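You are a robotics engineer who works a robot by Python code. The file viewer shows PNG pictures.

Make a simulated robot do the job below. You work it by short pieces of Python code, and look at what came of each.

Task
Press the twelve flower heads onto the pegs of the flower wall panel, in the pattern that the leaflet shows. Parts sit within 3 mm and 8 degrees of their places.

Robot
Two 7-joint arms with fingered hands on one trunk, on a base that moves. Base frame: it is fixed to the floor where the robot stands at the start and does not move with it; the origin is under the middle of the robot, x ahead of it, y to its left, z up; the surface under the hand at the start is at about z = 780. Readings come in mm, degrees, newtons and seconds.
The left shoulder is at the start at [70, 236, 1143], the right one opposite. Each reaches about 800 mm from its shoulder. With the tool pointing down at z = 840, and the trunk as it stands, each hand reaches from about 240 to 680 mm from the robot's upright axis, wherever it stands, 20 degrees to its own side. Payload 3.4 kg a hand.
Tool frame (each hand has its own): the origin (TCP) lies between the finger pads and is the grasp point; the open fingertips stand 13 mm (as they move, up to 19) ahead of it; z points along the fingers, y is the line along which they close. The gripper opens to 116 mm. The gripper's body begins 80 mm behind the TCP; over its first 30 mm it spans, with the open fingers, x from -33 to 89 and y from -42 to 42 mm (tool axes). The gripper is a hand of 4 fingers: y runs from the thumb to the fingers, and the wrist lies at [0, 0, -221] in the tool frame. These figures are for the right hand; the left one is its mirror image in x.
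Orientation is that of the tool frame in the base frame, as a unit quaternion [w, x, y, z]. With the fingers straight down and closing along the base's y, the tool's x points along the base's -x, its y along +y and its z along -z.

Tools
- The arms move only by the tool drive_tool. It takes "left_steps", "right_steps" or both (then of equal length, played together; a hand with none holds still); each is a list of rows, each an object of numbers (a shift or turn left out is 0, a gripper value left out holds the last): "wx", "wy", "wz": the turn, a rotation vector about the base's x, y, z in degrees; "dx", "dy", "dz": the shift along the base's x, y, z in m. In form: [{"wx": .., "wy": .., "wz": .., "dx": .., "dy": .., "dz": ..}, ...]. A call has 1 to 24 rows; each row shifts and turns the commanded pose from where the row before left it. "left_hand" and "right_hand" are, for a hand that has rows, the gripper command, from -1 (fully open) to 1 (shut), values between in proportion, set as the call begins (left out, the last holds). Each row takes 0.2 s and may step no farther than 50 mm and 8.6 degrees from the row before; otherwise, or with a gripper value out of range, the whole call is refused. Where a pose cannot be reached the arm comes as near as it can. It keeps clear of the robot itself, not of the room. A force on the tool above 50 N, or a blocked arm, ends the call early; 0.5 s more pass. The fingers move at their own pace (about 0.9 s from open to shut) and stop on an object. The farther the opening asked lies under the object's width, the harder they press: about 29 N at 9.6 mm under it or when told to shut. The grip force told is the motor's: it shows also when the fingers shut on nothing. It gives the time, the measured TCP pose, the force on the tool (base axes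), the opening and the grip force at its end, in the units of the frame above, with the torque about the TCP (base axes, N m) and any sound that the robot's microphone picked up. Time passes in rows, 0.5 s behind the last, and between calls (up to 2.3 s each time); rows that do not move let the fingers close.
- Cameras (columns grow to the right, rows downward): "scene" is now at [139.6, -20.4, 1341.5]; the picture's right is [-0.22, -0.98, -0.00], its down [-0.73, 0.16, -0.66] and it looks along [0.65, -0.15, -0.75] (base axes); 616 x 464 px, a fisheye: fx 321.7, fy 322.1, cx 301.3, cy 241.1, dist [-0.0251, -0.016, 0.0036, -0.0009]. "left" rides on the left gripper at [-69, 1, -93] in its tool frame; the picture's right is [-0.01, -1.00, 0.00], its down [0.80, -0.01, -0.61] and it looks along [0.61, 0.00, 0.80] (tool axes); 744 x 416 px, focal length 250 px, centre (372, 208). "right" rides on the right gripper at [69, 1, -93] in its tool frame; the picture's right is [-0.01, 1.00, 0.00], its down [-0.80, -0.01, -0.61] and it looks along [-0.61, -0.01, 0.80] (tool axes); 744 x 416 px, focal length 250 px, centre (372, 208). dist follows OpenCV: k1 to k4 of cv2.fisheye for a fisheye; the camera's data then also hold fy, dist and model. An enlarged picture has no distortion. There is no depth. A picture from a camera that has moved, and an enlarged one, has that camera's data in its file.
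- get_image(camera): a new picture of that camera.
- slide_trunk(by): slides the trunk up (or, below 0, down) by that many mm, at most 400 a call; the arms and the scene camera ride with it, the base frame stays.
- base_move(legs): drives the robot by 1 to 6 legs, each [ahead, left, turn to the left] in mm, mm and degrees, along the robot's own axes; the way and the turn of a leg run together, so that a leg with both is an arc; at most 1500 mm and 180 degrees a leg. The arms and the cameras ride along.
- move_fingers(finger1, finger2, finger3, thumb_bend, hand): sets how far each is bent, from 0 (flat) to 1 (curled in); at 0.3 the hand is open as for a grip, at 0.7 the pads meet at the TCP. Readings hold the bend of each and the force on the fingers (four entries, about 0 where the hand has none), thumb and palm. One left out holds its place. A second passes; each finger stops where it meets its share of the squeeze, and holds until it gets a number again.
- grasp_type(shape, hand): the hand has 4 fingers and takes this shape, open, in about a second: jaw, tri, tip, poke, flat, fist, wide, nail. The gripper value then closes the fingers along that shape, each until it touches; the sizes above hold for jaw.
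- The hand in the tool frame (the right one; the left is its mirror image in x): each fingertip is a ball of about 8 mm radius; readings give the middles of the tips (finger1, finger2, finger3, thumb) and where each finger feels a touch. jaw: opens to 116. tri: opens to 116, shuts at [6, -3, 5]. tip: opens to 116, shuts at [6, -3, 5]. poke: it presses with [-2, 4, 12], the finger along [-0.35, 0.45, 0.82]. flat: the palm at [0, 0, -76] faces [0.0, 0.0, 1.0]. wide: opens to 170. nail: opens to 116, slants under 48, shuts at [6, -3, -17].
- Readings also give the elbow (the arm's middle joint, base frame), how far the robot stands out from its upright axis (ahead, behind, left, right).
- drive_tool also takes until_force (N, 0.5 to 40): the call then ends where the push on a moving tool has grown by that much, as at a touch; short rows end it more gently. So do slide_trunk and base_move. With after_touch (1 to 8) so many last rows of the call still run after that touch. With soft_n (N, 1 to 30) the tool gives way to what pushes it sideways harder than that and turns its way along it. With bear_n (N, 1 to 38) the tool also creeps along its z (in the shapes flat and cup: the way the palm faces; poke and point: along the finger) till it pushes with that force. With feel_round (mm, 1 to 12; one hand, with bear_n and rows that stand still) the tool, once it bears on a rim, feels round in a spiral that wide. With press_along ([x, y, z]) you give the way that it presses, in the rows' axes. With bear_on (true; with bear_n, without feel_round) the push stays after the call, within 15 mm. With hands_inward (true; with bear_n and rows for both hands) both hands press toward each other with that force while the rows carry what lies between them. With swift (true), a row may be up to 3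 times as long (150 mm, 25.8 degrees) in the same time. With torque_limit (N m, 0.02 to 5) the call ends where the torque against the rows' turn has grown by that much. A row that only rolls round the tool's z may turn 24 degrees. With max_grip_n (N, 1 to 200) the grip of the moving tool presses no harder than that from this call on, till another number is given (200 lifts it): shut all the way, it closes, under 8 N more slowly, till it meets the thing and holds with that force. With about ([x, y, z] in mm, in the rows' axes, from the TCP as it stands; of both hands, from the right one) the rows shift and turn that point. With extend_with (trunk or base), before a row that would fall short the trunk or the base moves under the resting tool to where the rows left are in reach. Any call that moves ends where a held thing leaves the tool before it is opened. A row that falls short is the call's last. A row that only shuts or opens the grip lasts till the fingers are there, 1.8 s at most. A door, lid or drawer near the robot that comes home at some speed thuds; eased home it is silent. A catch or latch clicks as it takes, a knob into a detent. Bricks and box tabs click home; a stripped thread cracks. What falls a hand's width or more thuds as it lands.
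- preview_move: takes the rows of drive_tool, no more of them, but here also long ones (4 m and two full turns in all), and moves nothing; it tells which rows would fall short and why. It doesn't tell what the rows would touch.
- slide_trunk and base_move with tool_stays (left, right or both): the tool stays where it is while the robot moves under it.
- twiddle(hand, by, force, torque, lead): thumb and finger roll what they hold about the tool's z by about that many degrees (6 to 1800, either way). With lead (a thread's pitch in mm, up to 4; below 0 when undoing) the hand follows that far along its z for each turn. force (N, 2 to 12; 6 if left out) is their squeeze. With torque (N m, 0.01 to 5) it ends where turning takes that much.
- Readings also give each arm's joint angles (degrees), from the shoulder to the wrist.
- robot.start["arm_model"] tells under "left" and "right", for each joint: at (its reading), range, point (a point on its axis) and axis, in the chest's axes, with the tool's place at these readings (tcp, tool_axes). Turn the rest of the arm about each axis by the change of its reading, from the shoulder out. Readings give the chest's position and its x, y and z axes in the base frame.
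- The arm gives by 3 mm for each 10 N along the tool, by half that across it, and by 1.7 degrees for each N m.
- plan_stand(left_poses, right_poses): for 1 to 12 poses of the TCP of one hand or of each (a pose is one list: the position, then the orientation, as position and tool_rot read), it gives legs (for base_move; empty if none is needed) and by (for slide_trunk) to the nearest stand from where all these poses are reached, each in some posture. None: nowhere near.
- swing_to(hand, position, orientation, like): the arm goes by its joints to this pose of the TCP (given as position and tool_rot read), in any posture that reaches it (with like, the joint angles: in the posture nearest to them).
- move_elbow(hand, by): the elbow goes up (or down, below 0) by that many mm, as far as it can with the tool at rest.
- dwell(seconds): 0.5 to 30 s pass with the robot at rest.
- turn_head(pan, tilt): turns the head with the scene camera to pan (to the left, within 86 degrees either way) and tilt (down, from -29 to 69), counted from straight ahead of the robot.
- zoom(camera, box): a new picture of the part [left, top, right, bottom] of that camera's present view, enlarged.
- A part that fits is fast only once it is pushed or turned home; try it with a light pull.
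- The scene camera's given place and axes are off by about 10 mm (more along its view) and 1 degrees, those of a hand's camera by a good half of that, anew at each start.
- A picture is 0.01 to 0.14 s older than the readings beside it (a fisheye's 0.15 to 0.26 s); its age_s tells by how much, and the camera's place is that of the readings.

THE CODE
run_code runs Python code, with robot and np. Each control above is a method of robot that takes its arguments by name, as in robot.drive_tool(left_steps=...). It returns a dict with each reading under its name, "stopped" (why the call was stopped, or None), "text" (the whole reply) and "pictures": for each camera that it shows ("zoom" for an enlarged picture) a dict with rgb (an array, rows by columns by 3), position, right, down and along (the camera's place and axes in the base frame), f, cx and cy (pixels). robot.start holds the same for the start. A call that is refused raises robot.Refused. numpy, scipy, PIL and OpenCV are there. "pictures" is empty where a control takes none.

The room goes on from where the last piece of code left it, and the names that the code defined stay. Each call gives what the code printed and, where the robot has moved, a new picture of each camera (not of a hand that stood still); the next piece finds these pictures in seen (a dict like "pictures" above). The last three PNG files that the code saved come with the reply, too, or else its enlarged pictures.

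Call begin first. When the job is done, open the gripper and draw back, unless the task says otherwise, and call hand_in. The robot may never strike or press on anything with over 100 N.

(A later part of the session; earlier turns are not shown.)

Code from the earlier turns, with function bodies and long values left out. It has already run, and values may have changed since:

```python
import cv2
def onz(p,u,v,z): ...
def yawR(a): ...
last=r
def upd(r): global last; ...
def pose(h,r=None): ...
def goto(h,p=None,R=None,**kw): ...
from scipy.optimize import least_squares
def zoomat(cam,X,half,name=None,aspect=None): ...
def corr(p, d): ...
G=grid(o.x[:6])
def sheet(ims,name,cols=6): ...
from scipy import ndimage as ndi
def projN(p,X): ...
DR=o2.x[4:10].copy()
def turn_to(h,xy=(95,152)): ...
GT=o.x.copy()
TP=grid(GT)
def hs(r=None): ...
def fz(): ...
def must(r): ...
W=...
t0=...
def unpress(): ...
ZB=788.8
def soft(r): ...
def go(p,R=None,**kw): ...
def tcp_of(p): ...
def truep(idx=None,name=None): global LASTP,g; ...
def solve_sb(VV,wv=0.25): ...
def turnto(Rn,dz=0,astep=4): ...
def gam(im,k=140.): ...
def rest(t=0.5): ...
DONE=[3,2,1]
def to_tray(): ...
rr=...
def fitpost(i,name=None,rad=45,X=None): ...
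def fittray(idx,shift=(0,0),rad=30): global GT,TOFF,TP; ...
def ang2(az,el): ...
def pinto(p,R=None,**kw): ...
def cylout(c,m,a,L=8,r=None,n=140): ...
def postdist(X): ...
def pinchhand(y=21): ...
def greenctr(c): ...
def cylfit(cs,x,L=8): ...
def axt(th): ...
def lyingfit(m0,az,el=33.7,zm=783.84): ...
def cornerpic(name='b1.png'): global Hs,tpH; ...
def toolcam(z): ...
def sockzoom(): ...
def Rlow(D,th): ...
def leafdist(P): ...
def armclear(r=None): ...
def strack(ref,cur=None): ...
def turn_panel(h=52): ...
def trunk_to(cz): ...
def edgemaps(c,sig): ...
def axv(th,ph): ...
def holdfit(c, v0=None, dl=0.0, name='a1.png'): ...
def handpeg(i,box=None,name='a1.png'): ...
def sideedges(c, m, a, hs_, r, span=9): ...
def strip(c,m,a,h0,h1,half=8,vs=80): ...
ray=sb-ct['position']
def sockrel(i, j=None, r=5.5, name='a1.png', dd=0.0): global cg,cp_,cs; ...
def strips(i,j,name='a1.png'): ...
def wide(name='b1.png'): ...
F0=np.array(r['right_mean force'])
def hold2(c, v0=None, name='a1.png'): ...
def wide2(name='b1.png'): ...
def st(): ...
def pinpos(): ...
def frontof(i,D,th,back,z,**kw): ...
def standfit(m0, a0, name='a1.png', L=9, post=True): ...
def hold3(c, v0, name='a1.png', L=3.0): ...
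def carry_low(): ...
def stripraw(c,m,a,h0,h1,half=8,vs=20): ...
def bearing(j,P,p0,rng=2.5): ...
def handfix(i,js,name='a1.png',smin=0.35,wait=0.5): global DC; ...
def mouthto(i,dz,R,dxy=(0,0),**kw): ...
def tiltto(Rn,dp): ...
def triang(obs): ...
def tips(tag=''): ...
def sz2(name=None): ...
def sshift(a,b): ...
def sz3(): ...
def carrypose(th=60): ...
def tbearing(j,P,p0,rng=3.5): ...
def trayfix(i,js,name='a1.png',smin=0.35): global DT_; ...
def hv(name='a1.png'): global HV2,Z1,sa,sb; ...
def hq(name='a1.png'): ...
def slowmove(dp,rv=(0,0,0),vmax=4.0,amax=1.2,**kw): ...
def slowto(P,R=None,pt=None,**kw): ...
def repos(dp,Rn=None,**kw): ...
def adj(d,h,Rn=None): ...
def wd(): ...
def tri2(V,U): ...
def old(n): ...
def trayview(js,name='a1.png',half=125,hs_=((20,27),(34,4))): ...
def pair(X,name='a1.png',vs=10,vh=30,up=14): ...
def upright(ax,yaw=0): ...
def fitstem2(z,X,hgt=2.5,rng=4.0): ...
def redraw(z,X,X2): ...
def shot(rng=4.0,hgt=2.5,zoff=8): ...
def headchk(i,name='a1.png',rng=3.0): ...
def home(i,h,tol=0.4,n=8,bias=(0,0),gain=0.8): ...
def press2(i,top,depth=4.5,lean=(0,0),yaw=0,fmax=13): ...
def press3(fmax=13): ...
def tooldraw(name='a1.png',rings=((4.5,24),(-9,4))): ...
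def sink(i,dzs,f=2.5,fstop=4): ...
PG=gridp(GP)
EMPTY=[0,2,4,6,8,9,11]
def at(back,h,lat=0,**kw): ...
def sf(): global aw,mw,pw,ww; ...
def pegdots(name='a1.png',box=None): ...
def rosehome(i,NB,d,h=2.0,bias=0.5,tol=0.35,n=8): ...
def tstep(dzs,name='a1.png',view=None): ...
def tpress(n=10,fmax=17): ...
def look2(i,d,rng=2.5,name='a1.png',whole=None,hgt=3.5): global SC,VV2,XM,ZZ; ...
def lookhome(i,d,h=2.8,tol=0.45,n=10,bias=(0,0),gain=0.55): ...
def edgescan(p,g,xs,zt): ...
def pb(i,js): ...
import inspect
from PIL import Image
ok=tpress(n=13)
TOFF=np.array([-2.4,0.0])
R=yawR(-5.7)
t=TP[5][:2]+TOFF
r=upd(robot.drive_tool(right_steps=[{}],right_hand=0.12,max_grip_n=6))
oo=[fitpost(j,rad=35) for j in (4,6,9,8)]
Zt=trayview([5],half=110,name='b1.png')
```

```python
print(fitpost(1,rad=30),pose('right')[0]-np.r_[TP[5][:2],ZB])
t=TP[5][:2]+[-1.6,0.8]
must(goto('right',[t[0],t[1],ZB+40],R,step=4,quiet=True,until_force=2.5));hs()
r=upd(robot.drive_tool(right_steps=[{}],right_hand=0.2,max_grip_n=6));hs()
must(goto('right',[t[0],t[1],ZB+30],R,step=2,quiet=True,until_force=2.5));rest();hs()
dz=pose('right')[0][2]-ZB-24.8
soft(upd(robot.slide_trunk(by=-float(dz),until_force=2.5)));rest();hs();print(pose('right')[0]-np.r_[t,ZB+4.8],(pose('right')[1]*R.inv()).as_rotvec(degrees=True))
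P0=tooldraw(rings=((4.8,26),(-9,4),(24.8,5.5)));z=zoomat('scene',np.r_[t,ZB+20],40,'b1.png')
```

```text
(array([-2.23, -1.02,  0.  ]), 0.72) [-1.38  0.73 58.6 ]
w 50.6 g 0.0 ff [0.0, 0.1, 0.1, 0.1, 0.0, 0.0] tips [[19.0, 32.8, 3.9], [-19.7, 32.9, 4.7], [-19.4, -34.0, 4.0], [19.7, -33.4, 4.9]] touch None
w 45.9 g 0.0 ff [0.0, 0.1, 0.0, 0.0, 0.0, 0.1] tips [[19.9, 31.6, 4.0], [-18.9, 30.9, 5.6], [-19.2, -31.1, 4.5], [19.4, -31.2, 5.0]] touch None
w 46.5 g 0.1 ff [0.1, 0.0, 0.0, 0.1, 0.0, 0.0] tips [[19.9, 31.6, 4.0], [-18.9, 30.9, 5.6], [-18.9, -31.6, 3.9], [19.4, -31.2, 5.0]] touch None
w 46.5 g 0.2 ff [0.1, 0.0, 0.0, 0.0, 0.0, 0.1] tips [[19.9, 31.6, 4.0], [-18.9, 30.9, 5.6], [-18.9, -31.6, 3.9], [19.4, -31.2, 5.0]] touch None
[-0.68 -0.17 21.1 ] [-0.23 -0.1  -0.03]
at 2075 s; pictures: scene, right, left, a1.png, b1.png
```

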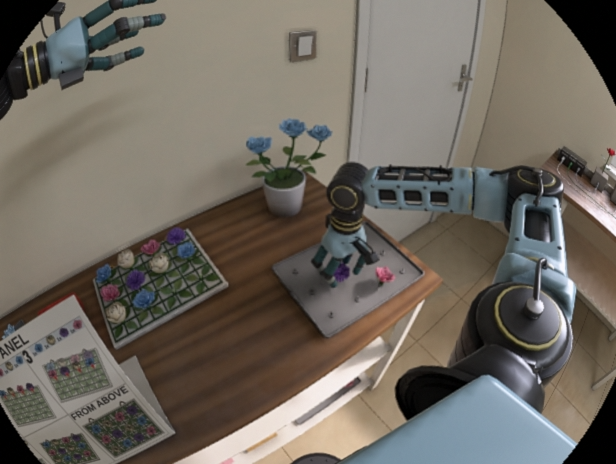

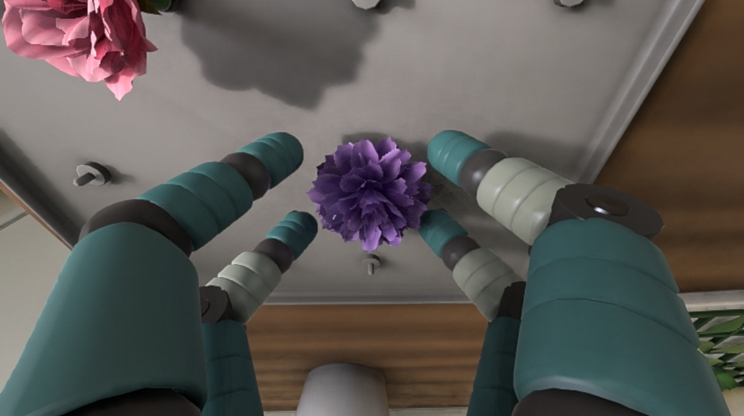

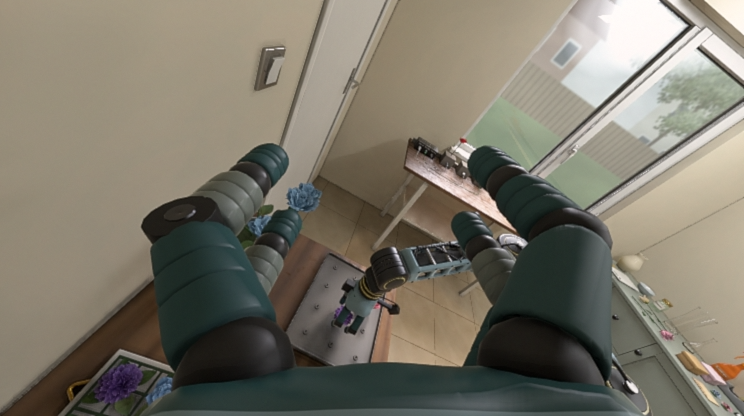

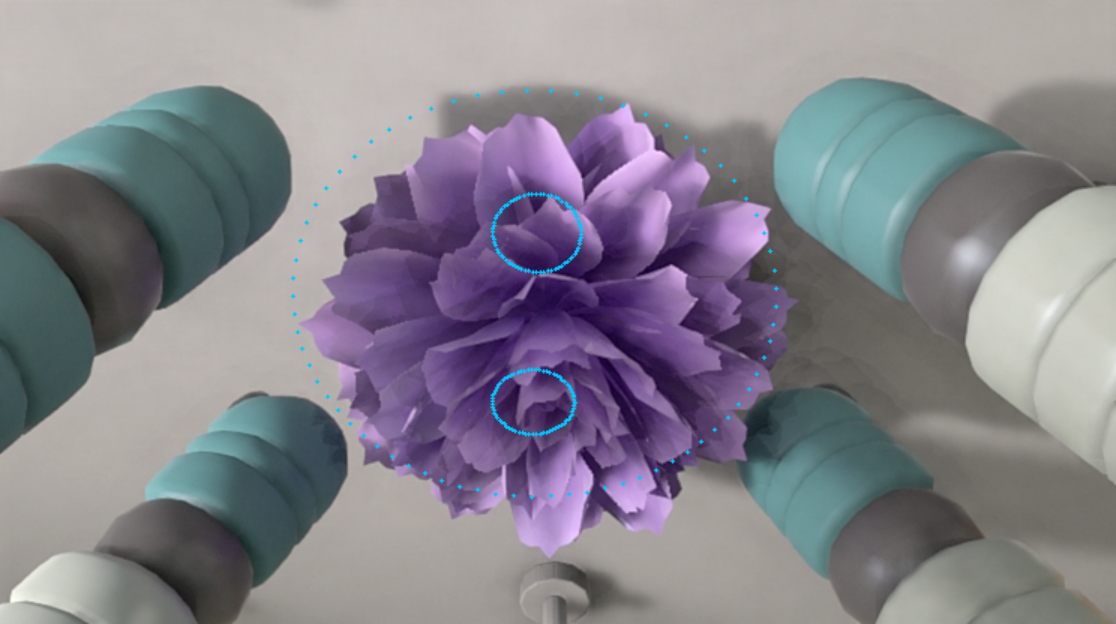

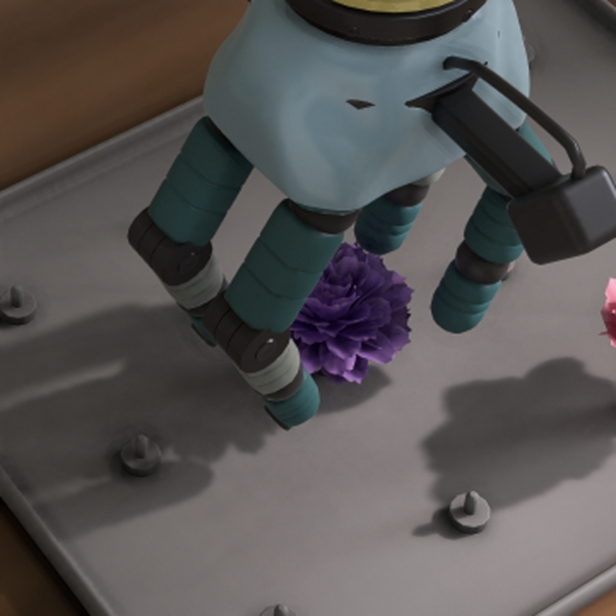

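```python
tp=tcp_of(P0);print(tp[0]-np.r_[TP[5][:2],ZB],pose('right')[0]-np.r_[TP[5][:2],ZB],(tp[1]*R.inv()).as_rotvec(degrees=True))
print(fitpost(1,rad=30,name='c1.png'),fitpost(7,rad=30))
def purple_outline(z):
    A=np.asarray(z['rgb']).astype(float);m=((A[...,2]-A[...,1])/(A.sum(-1)+20)>0.05)&(A[...,0]>A[...,1]);m=ndi.binary_fill_holes(ndi.binary_opening(m,iterations=1));l,n=ndi.label(m);k=np.argmax(ndi.sum(m,l,range(1,n+1)))+1
    cs,_=cv2.findContours((l==k).astype(np.uint8),cv2.RETR_EXTERNAL,cv2.CHAIN_APPROX_NONE);return cs[0][:,0]+.5
for z,nm in((Zt,'prev'),(corr(P0,DR),'now')):
    Q=purple_outline(z)
    for h in(18,22,26):
        X=np.array([onz(z,*q,ZB+h) for q in Q[::4]])[:,:2]
        o=least_squares(lambda v:np.linalg.norm(X-v[:2],axis=1)-v[2],np.r_[X.mean(0),25]).x;print(nm,h,(o[:2]-TP[5][:2]).round(2),o[2].round(2))
```

```text
[-2.85 -0.03 24.13] [-2.28  0.63 25.9 ] [-0.19  0.08  0.02]
(array([-2.81,  0.67,  0.  ]), 0.66) (array([-2.12,  3.29,  0.  ]), 0.75)
prev 18 [ 0.57 -0.36] 25.78
prev 22 [-1.44 -0.12] 24.94
prev 26 [-3.45  0.11] 24.11
now 18 [2.51 1.25] 26.85
now 22 [-0.34  1.6 ] 25.65
now 26 [-3.2   1.94] 24.46
at 2075 s; pictures: c1.png
```

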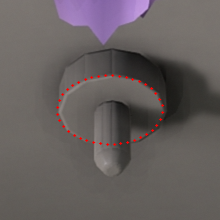

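```python
def flrel():
    rest();z=fz();c=corr(z,DR);tp=tcp_of(z);Q=purple_outline(c)
    X=np.array([onz(c,*q,ZB+23) for q in Q[::4]])[:,:2];o=least_squares(lambda v:np.linalg.norm(X-v[:2],axis=1)-v[2],np.r_[X.mean(0),25]).x
    p1,s=fitpost(1,rad=30);e1=o[:2]-tp[0][:2];e2=TP[5][:2]+p1[:2]+[0.56,0.37]-tp[0][:2]
    print('flower-tool',e1.round(2),'post-tool',e2.round(2),s,'z',(tp[0][2]-ZB).round(2),(pose('right')[0][2]-ZB).round(2));return (e1+e2)/2
e=flrel()
for k in range(4):
    if np.hypot(*e)<0.6:break
    soft(slowmove([e[0]*.85,e[1]*.85,0],vmax=1.0));e=flrel()
hs();P0=tooldraw(rings=((2,25.5),(-9,4)))
```

```text
flower-tool [1.83 1.72] post-tool [0.62 1.18] 0.66 z 24.12 25.9
flower-tool [2.01 1.01] post-tool [1.57 0.41] 0.69 z 25.71 26.1
flower-tool [-0.46 -0.  ] post-tool [-1.23 -0.6 ] 0.67 z 25.04 25.7
flower-tool [0.22 0.45] post-tool [-0.52 -0.13] 0.68 z 25.15 26.5
w 46.5 g 0.2 ff [0.0, 0.0, 0.0, 0.0, 0.0, 0.0] tips [[19.9, 31.6, 4.0], [-18.9, 30.9, 5.6], [-18.9, -31.6, 3.9], [19.4, -31.2, 5.0]] touch None
at 2079 s; pictures: scene, a1.png
```

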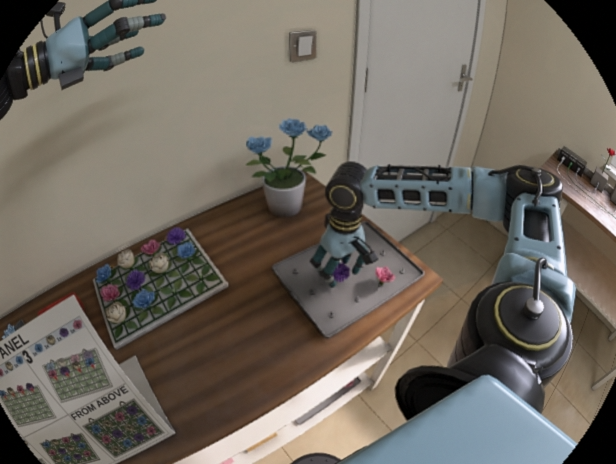

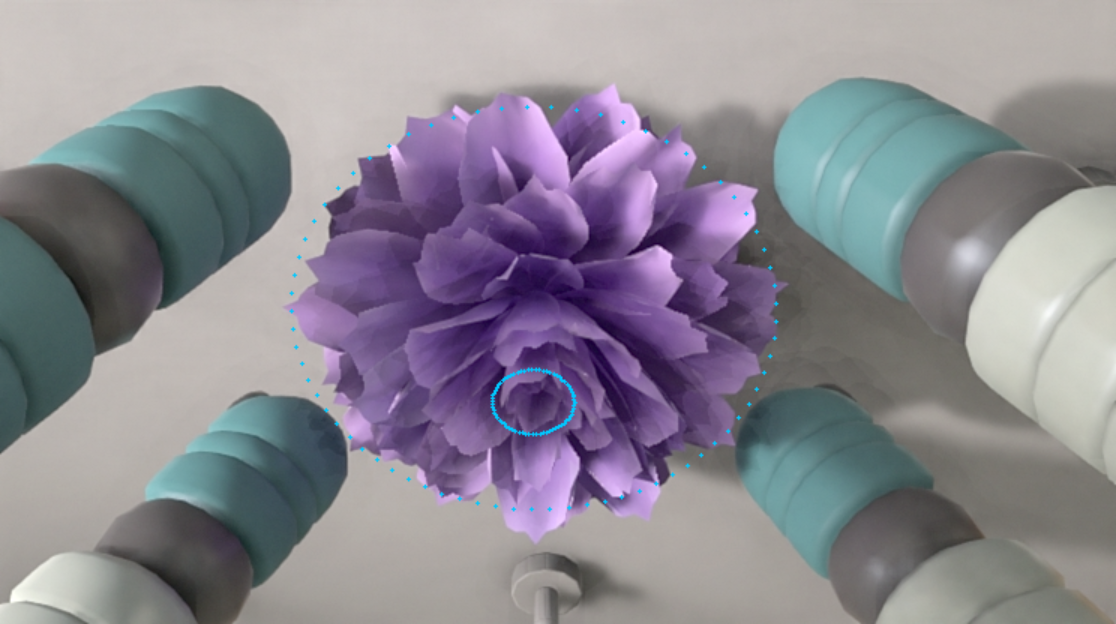

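```python
soft(upd(robot.slide_trunk(by=-1.0)));rest();P0=fz()
r=upd(robot.drive_tool(right_steps=[{}]*8,right_hand=0.75,max_grip_n=6));hs();print(r['right_force'])
rest();hs();P1=fz();sheet([gam(P0['rgb'],150.),gam(P1['rgb'],150.)],'a1.png',1)
z=zoomat('scene',np.r_[t,ZB+20],40,'b1.png')
```

```text
w 35.0 g 3.9 ff [4.1, 2.9, 3.4, 0.0, 3.3, 0.1] tips [[18.7, 26.2, 4.0], [-18.6, 24.8, 4.0], [-19.0, -24.9, 3.8], [18.6, -24.4, 3.7]] touch [[16.0, 21.2, 1.8], [-14.8, 19.1, 4.4], [-15.9, -21.0, 1.2], [14.9, -19.3, 3.8]]
[0.1, 0.1, 0.0]
w 35.0 g 3.8 ff [4.1, 2.9, 3.4, 0.0, 3.3, 0.0] tips [[18.7, 26.2, 4.0], [-18.6, 24.8, 4.0], [-19.0, -24.9, 3.8], [18.6, -24.4, 3.7]] touch [[16.0, 22.2, 2.0], [-14.5, 18.9, 4.6], [-16.4, -20.3, 0.8], [15.3, -18.7, 4.0]]
at 2083 s; pictures: scene, right, a1.png, b1.png
```

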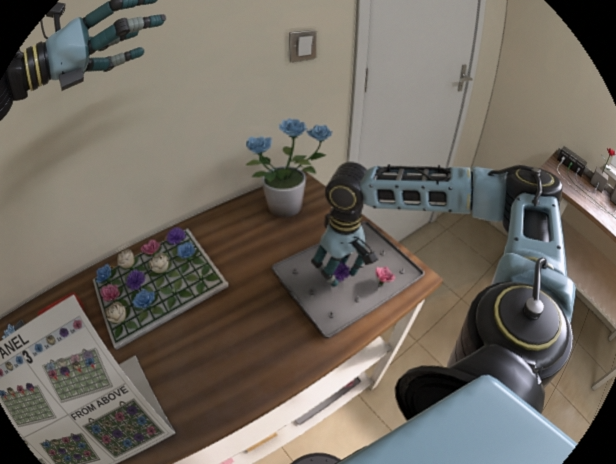

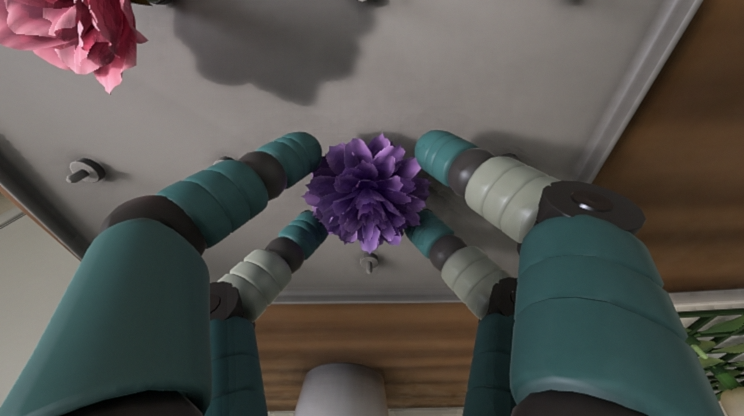

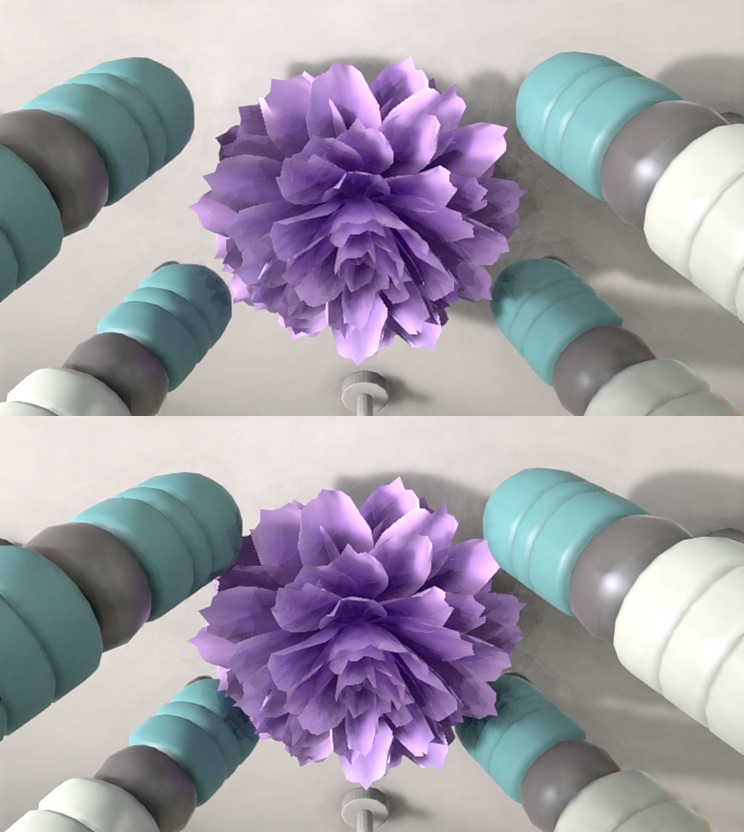

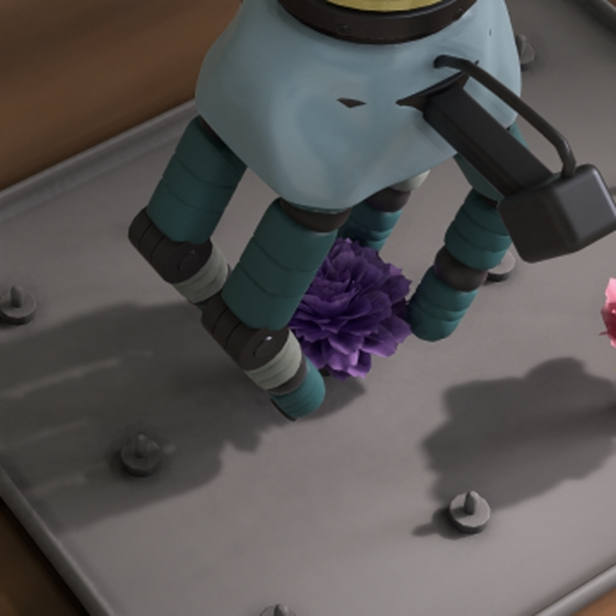

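```python
soft(upd(robot.slide_trunk(by=6.)));print(last['right_force']);soft(upd(robot.slide_trunk(by=10.)));hs()
P2=fz();EMPTY.append(5)
turn_panel(52)
soft(turn_to(52,xy=(25,82)));hs();armclear();print(pose('right')[0],pose('left')[0],last['left_elbow'])
upd(robot.turn_head(pan=-56,tilt=32));rest();P3=fz()
sheet([gam(P2['rgb'],150.),gam(P3['rgb'],150.)],'a1.png',1)
```

```text
[-0.1, 0.3, -0.3]
w 35.0 g 4.1 ff [4.1, 3.0, 3.4, 0.0, 3.4, 0.1] tips [[18.7, 26.2, 4.0], [-18.6, 24.8, 4.0], [-19.0, -24.9, 3.8], [18.6, -24.4, 3.7]] touch [[15.8, 21.1, 1.0], [-15.8, 19.4, 5.3], [-15.7, -21.2, 0.6], [14.7, -19.7, 4.2]]
base [93.8, 155.3, 51.9] None ['right_touch: [[15.4, 20.5, 2.9], [-15.8, 18.8, 4.9], [-15.2, -20.9, 0.9], [14.0, -20.4, 3.5]]']
w 34.8 g 4.3 ff [4.3, 3.5, 4.4, 0.0, 3.7, 0.0] tips [[18.7, 26.2, 4.0], [-19.2, 23.8, 3.6], [-19.0, -24.9, 3.8], [18.3, -24.6, 4.6]] touch [[15.4, 20.5, 2.9], [-15.8, 18.8, 4.9], [-15.2, -20.9, 0.9], [14.0, -20.4, 3.5]]
   elbow [ 438.5 -186.1 1163. ] wrist [ 615.   68. 1146.] forearm-leaflet 191 joints [84.8, 122.5, -86.8, 131.9, 91.3, -87.2, -40.6]
base [25.1, 78.7, 52.0] None ['right_touch: [[15.2, 21.3, 1.8], [-15.4, 19.2, 5.1], [-16.3, -20.7, 1.6], [14.4, -20.0, 3.3]]']
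w 34.8 g 4.6 ff [4.4, 3.4, 4.4, 0.0, 3.8, 0.0] tips [[18.7, 26.2, 4.0], [-19.2, 23.8, 3.6], [-19.0, -24.9, 3.8], [18.3, -24.6, 4.6]] touch [[15.2, 21.3, 1.8], [-15.4, 19.2, 5.1], [-16.3, -20.7, 1.6], [14.4, -20.0, 3.3]]
   elbow [ 371.8 -259.4 1162.8] wrist [ 549.   -6. 1146.] forearm-leaflet 255 joints [84.8, 122.4, -86.8, 131.8, 91.3, -87.2, -40.6]
[548.   -5.8 925.4] [ 516.7  418.9 1348.4] [55.0, 478.5, 1231.8]
at 2095 s; pictures: scene, right, left, a1.png
```

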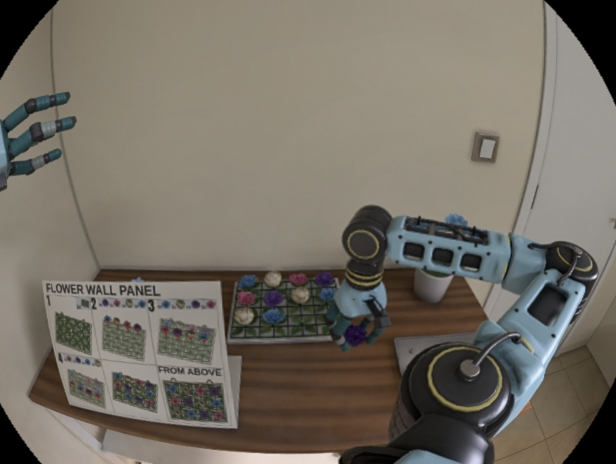

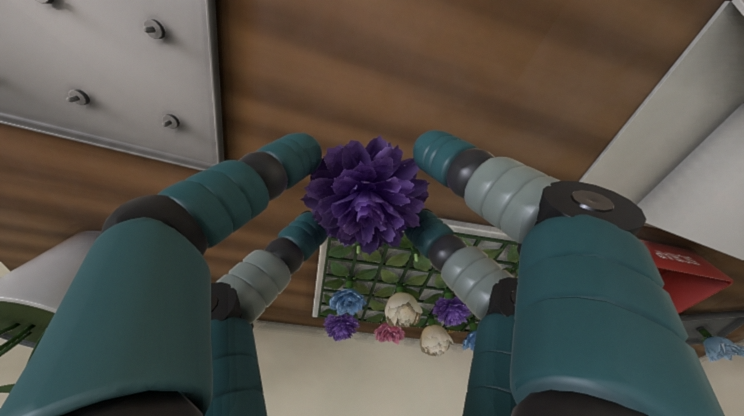

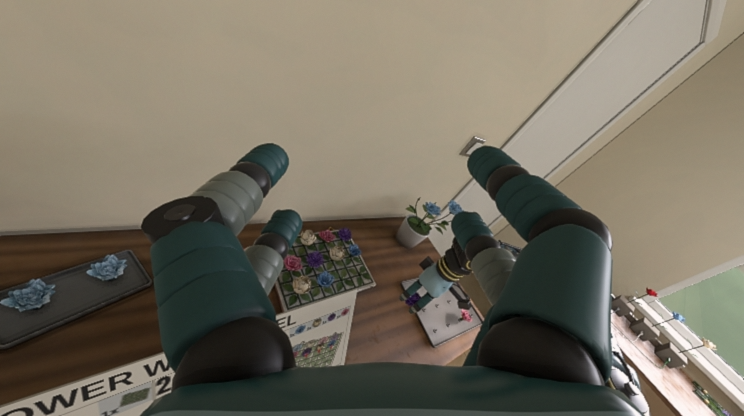

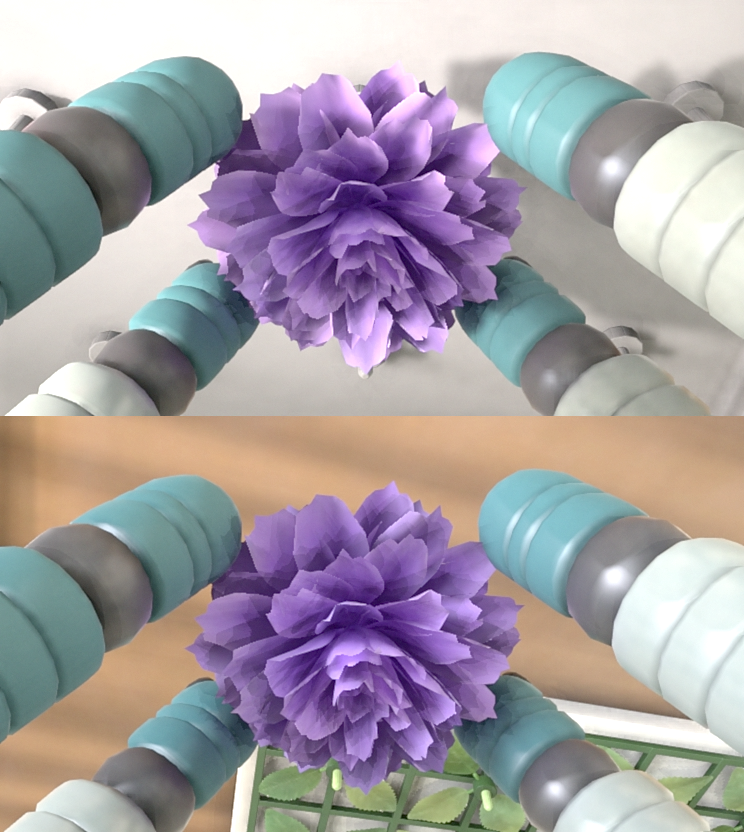

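```python
sb=np.array([0,0,22.8]);ax=np.array([0,0,1.]);OFF=np.array([0,-1.2,-0.6])
go([680,48,895],yawR(0),step=20);armclear()
M=(PG[10]+PG[11])/2+[-8,0,20]
R=upright(ax,0);go(M+OFF-R.apply(sb),R,step=8);trunk_to(950);armclear();rest();hs()
print(last['left_elbow'])
S1,im1=shot(rng=4,hgt=2.5)
Image.fromarray(im1).save('a1.png');tp=truep(name='b1.png')
```

```text
elbow [ 476.3 -175.4 1151.2] wrist [ 682.   50. 1117.] forearm-leaflet 210 joints [80.5, 94.6, -86.6, 95.9, 90.1, -83.9, -36.8]
chest 949.2 left [ 516.3  418.8 1146.6]
   elbow [ 488.9 -153.9  961.4] wrist [ 693.   48. 1076.] forearm-leaflet 204 joints [93.0, 88.3, -70.0, 87.4, 88.9, -112.9, -39.1]
w 33.9 g 6.4 ff [5.2, 4.1, 5.2, 0.0, 4.1, 0.0] tips [[19.0, 25.0, 4.6], [-19.2, 23.8, 3.6], [-19.0, -24.9, 3.8], [17.9, -23.3, 4.1]] touch [[16.0, 21.4, 0.8], [-15.5, 19.7, 3.9], [-16.4, -20.9, 0.4], [14.9, -19.5, 2.2]]
[58.2, 475.0, 1034.3]
bars off [ 0.99 -2.11  0.2 ] score 0.64 n 145
   scene shift [ 6.5 -0.7] n 2 of 2 sd [0.  0.3]
score 0.91 err (right,up) [1.75 0.5 ] pred [691.57  47.59 832.94] elev 33.1
bars off [ 0.97 -2.12  0.2 ] score 0.66 n 145
at 2103 s; pictures: scene, right, left, a1.png, b1.png
```

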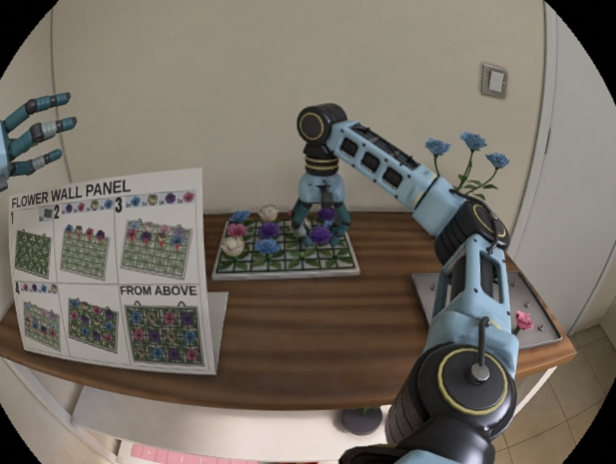

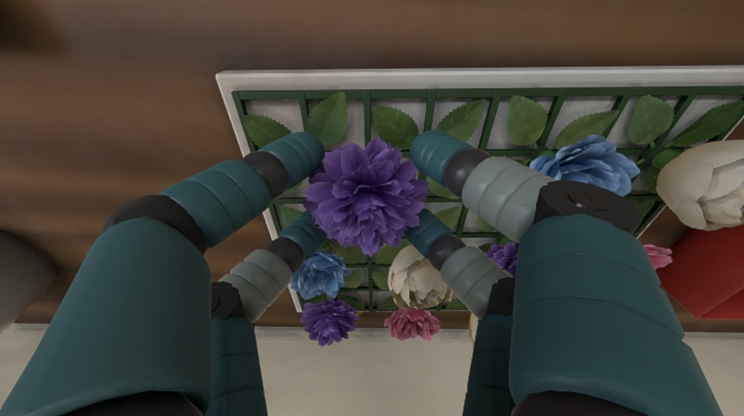

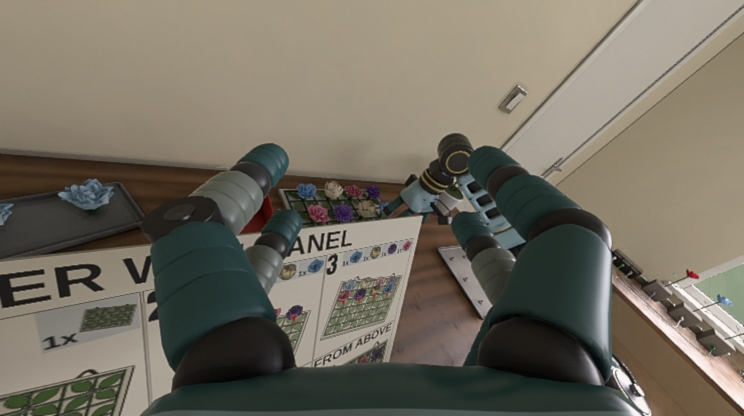

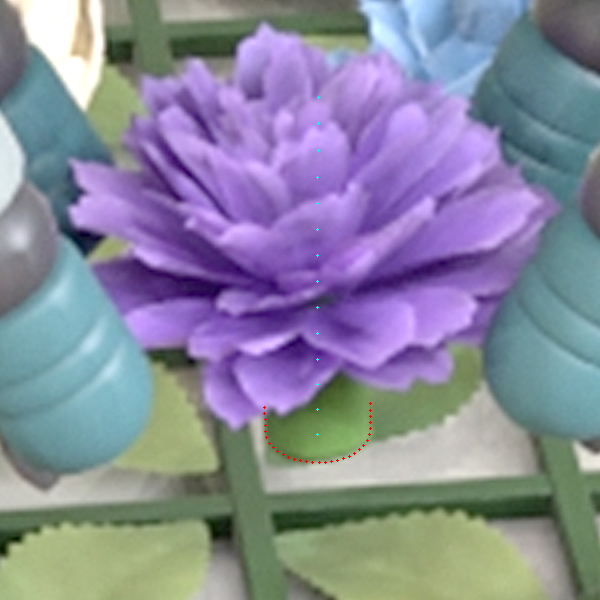

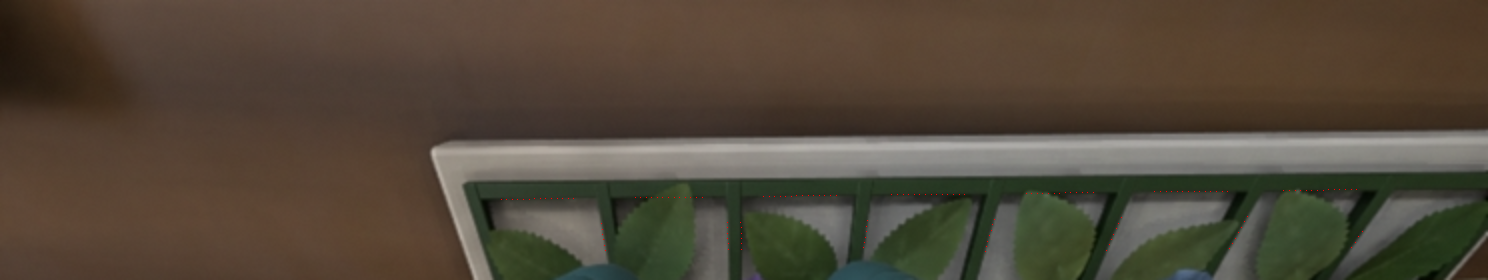

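```python
ax=np.array([0,-0.11,1.0]);ax/=np.linalg.norm(ax);sb=np.array([0,-1.8,22.6])
M=(PG[10]+PG[11])/2+[-8,0,14]
R=upright(ax,0);go(M+OFF-R.apply(sb),R,step=4);rest();armclear()
S1,im1=shot(rng=4,hgt=2.5);print(last['right_finger forces'])
turnto(upright(ax,-88),dz=6,astep=5);rest();armclear();hs()
S2,im2=shot(rng=4,hgt=2.5);sheet([im1,im2],'a1.png',2);tp=truep(name='b1.png')
```

```text
elbow [ 475.7 -170.9  960.3] wrist [ 691.   19. 1068.] forearm-leaflet 227 joints [92.0, 93.2, -70.3, 89.3, 93.9, -106.3, -40.9]
bars off [ 0.48 -1.29  0.09] score 0.66 n 148
   scene shift [ 6.8 -0.9] n 2 of 2 sd [0.1 0.1]
score 0.93 err (right,up) [ 0.5  -0.31] pred [691.8   47.23 826.88] elev 33.6
[3.9, 3.1, 4.3, 0.0, 2.6, 0.0]
   elbow [ 478.6 -164.3  961.4] wrist [ 671.   44. 1075.] forearm-leaflet 197 joints [87.9, 92.3, -65.6, 94.3, 87.0, -108.4, 50.3]
w 33.0 g 4.2 ff [3.7, 2.7, 4.2, 0.0, 2.1, 0.0] tips [[19.4, 23.7, 3.8], [-19.2, 23.8, 3.6], [-19.1, -26.1, 4.1], [18.8, -22.9, 4.1]] touch [[15.1, 19.9, 0.9], [-14.6, 19.4, 5.9], [-16.3, -22.2, 0.4], [14.3, -20.6, 1.3]]
bars off [ 1.7  -1.96 -0.5 ] score 0.44 n 240
   scene shift [ 6.9 -0.7] n 2 of 2 sd [0.  0.3]
score 0.86 err (right,up) [ 0.   -0.25] pred [691.49  45.96 832.18] elev 33.2
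bars off [ 1.71 -1.94 -0.47] score 0.42 n 240
at 2109 s; pictures: scene, right, a1.png, b1.png
```

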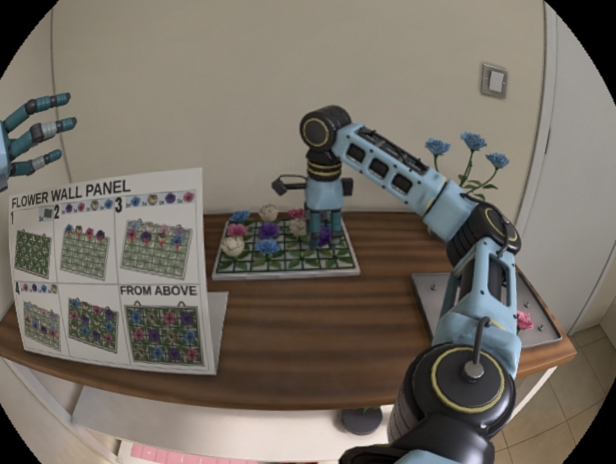

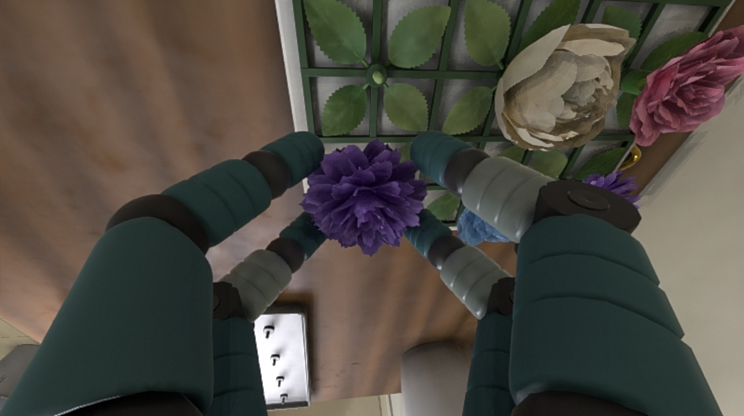

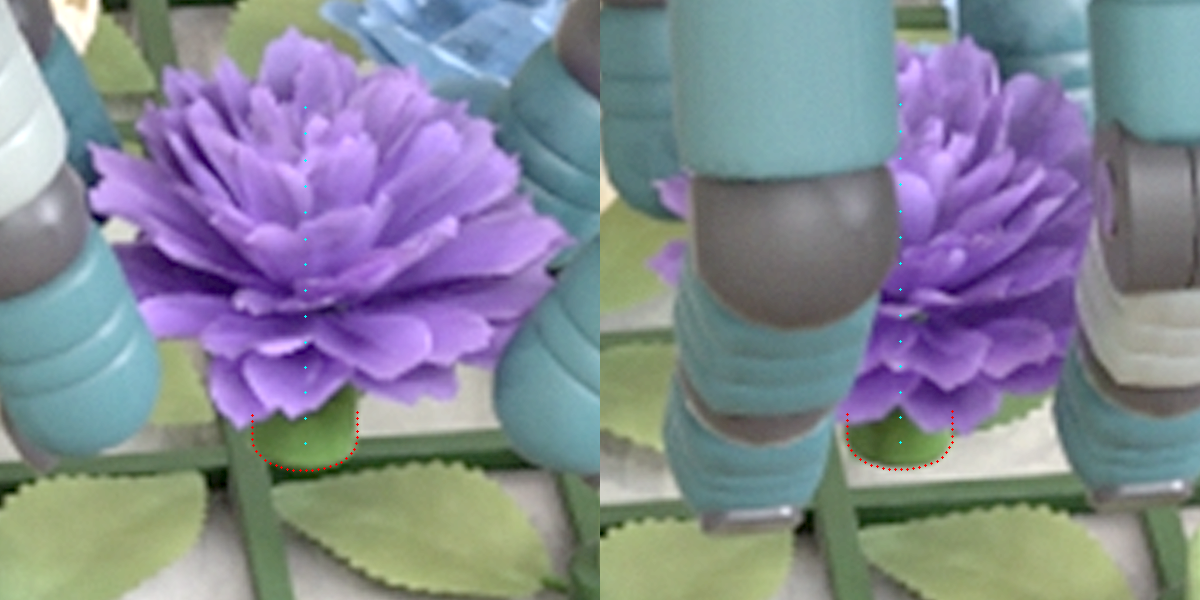

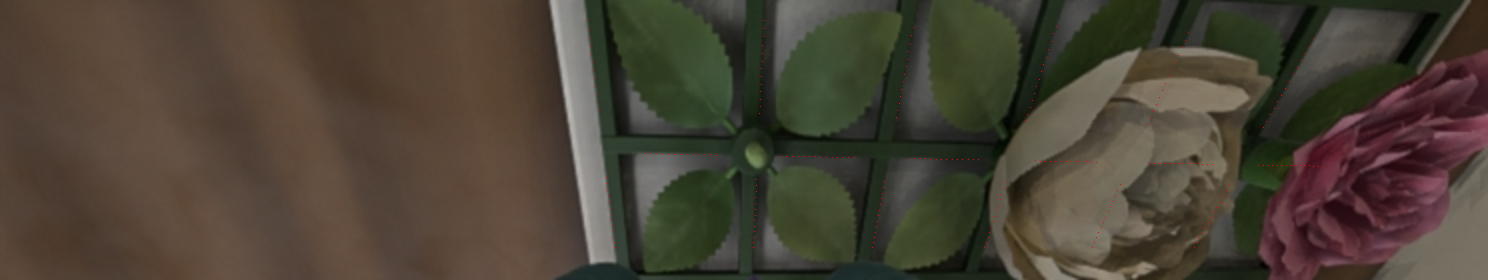

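```python
sb=solve_sb([S1,S2]);i=10
ax=np.array([0.045,-0.11,1.0]);ax/=np.linalg.norm(ax)
R10=upright(ax,0);turnto(R10,astep=5)
go(PG[i]+OFF+[0,0,14]-R10.apply(sb),R10,step=6);rest();armclear();hs()
S3,im3=shot(rng=3,hgt=2.5)
d=home(i,3.0);d=headchk(i);hs();Image.fromarray(im3).save('b1.png')
```

```text
sb [ 0.09 -2.3  22.71] [[0.01, -0.16], [0.01, 0.16]]
   elbow [ 493.6 -148.4  956.4] wrist [ 690.   59. 1070.] forearm-leaflet 193 joints [83.7, 87.5, -61.8, 88.3, 90.5, -105.1, -37.0]
w 33.9 g 4.1 ff [3.3, 2.7, 4.3, 0.0, 1.8, 0.1] tips [[19.4, 23.7, 3.8], [-19.2, 23.8, 3.6], [-19.1, -26.1, 4.1], [17.4, -22.7, 3.4]] touch [[15.1, 20.5, -0.5], [-14.5, 19.4, 5.1], [-16.1, -21.1, 0.5], [13.2, -19.9, 1.8]]
bars off [ 1.19 -1.19 -0.41] score 0.67 n 194
   scene shift [ 6.7 -1. ] n 2 of 2 sd [0.2 0.2]
score 0.92 err (right,up) [0.75 0.88] pred [701.66  83.01 826.51] elev 33.3
bars off [ 1.19 -1.2  -0.45] score 0.66 n 194
   mouth rel tip [ 1.08  0.31 13.47]
bars off [-0.1  -1.18 -0.68] score 0.67 n 177
   mouth rel tip [0.66 0.43 5.3 ]
bars off [ 0.84 -0.77 -0.71] score 0.66 n 183
   mouth rel tip [0.14 0.28 3.5 ]
bars off [ 0.81 -0.76 -0.65] score 0.67 n 184
   mouth rel tip [0.17 0.3  3.54]
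   scene shift [ 7.3 -0.1] n 2 of 2 sd [0.1 0.2]
head score 0.90 err (right,up) [0.94 0.94]
w 34.0 g 4.0 ff [3.6, 2.7, 4.5, 0.0, 1.6, 0.1] tips [[19.4, 23.7, 3.8], [-19.2, 23.8, 3.6], [-19.1, -26.1, 4.1], [17.4, -22.7, 3.4]] touch [[14.8, 20.4, -0.4], [-15.1, 19.3, 4.9], [-16.0, -20.4, 0.2], [13.9, -20.2, 0.5]]
at 2121 s; pictures: scene, right, a1.png, b1.png
```

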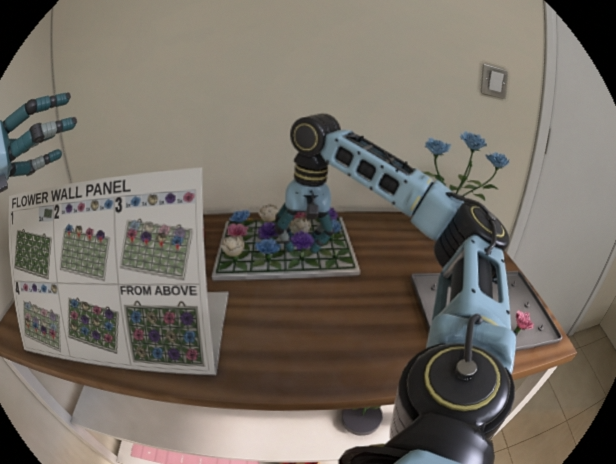

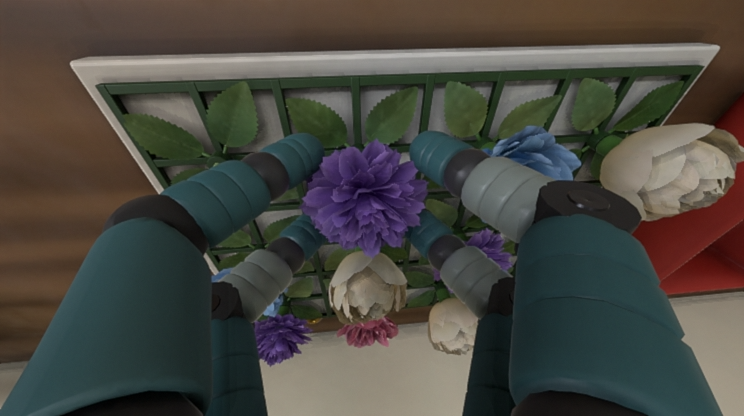

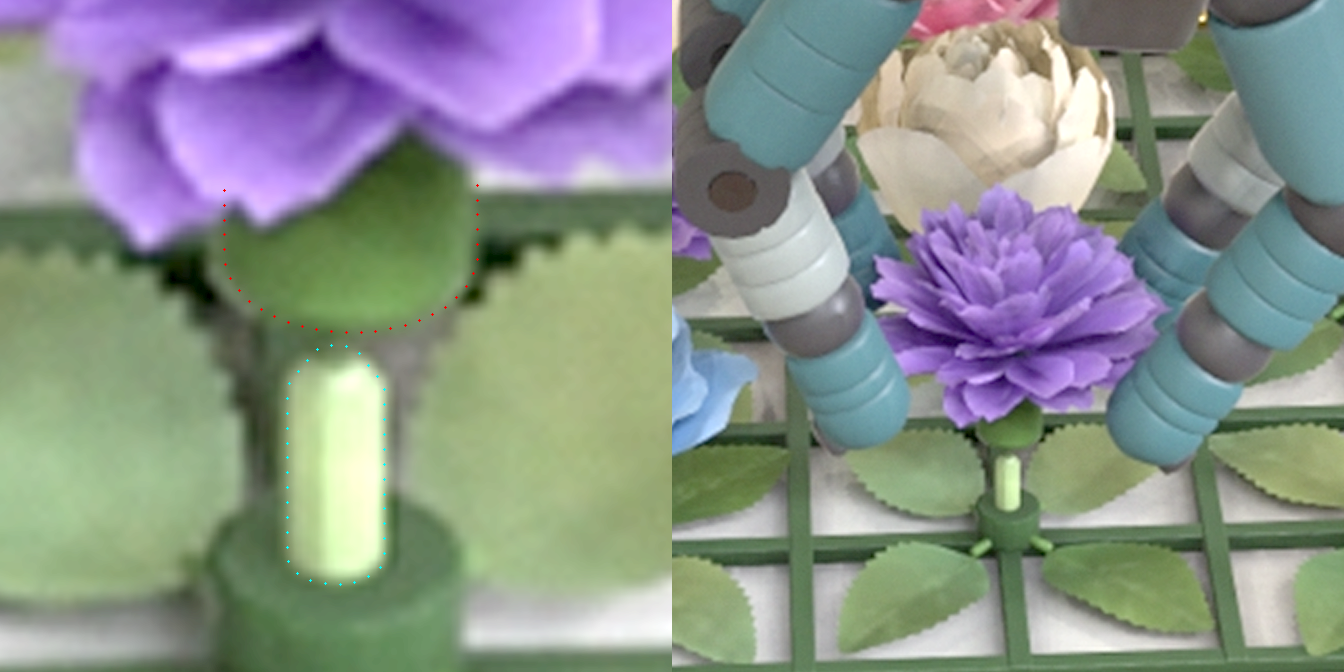

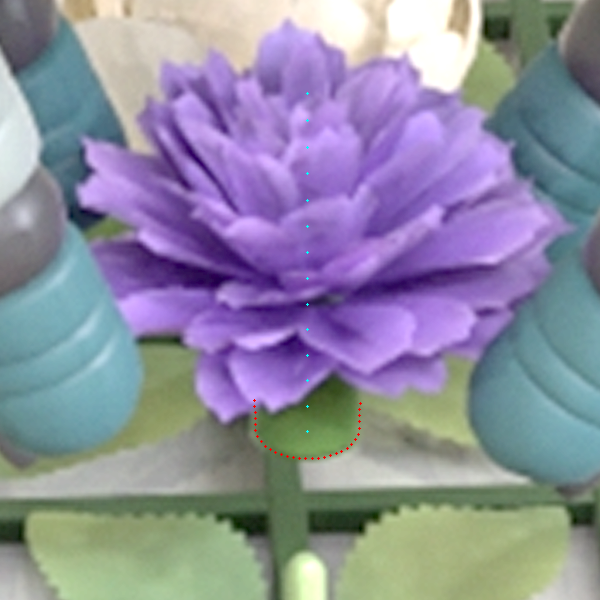

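```python
Pn=fz()
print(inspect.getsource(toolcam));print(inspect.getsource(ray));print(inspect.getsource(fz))
def nrm(A):
    A=np.asarray(A).astype(np.float32);I=np.log(A.sum(-1)+20);I=ndi.gaussian_filter(I,0.8);h=I-ndi.gaussian_filter(I,7);h/=np.sqrt(ndi.gaussian_filter(h*h,10))+0.02
    return np.clip(128+50*h,0,255).astype(np.uint8)
def pmask(z,er=5):
    m=np.zeros(np.asarray(z['rgb']).shape[:2],np.uint8);cv2.fillPoly(m,[purple_outline(z).astype(np.int32)],255);return cv2.erode(m,np.ones((er,er),np.uint8))
c0=corr(P0,DR);t0=tcp_of(P0);N0=nrm(P0['rgb'])
F0=cv2.goodFeaturesToTrack(N0,400,0.02,7,mask=pmask(P0,11))[:,0]
def lk(A,B,F,G=None,win=19):
    kw=dict(winSize=(win,win),maxLevel=2 if G is None else 1,criteria=(3,50,0.003))
    if G is None: G1,s,_=cv2.calcOpticalFlowPyrLK(A,B,F.astype(np.float32),None,**kw);Fb,s2,_=cv2.calcOpticalFlowPyrLK(B,A,G1,None,**kw)
    else: G1,s,_=cv2.calcOpticalFlowPyrLK(A,B,F.astype(np.float32),G.astype(np.float32).copy(),flags=cv2.OPTFLOW_USE_INITIAL_FLOW,**kw);Fb,s2,_=cv2.calcOpticalFlowPyrLK(B,A,G1,F.astype(np.float32).copy(),flags=cv2.OPTFLOW_USE_INITIAL_FLOW,**kw)
    return G1,(s[:,0]>0)&(s2[:,0]>0)&(np.linalg.norm(Fb-F,axis=1)<0.5)
# warp the earlier tray view into P0 through the plane z=ZB+26
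cor=np.array([[100,30],[640,30],[640,390],[100,390]],float);Xc=np.array([onz(c0,*q,ZB+26) for q in cor]);Hh=cv2.getPerspectiveTransform((projN(Zt,Xc)-.5).astype(np.float32),(cor-.5).astype(np.float32))
W=cv2.warpPerspective(np.asarray(Zt['rgb']).astype(np.float32),Hh,(744,416),flags=cv2.INTER_CUBIC);G,ok=lk(N0,nrm(np.clip(W,0,255)),F0)
Gz=cv2.perspectiveTransform(G[None].astype(np.float64),np.linalg.inv(Hh))[0]+.5
X3=[];gap=[]
for f,g_ in zip(F0+.5,Gz):
    o1,d1=ray(c0,*f);o2,d2=ray(Zt,*g_);s=np.linalg.lstsq(np.c_[d1,-d2],o2-o1,rcond=None)[0];X3.append(o1+s[0]*d1);gap.append((o1+s[0]*d1-o2-s[1]*d2)[1])
X3=np.array(X3);gap=np.array(gap);print(len(F0),ok.sum(),'gap',np.median(gap[ok]),gap[ok].std())
Xt=t0[1].inv().apply(X3-t0[0]);rr=np.hypot(Xt[:,0],Xt[:,1])
for a in range(0,28,4):
    k=ok&(rr>=a)&(rr<a+4)
    if k.any():print(a,k.sum(),np.percentile(Xt[k,2],[10,50,90]).round(1))
print(t0[0][2]-ZB)
```

```text
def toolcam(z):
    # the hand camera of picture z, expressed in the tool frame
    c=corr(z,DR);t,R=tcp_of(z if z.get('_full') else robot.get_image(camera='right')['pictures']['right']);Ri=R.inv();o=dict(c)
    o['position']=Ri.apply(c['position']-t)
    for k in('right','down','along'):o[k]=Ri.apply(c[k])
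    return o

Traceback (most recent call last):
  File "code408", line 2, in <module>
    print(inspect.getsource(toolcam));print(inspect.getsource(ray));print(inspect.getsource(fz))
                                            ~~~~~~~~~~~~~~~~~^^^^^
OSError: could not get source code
at 2121 s; pictures: 4304_zoom.png
```

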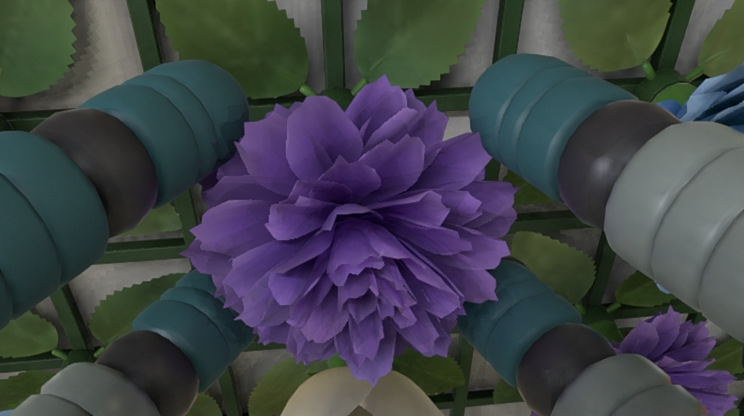

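```python
src=old(408).split('\n');exec('\n'.join(src[2:]))
```

```text
305 136 gap 1.7560926918124804 0.3411243211849857
0 9 [-10.5  -9.7  -6.2]
4 36 [-11.4  -9.7  -4.8]
8 31 [-11.6  -8.9   1.5]
12 17 [-9.8 -4.6  0.8]
16 28 [-6.5 -5.   3.8]
20 15 [-3.5  1.3  6.4]
24.663615534612404
at 2121 s; pictures: none, as the robot has not moved
```

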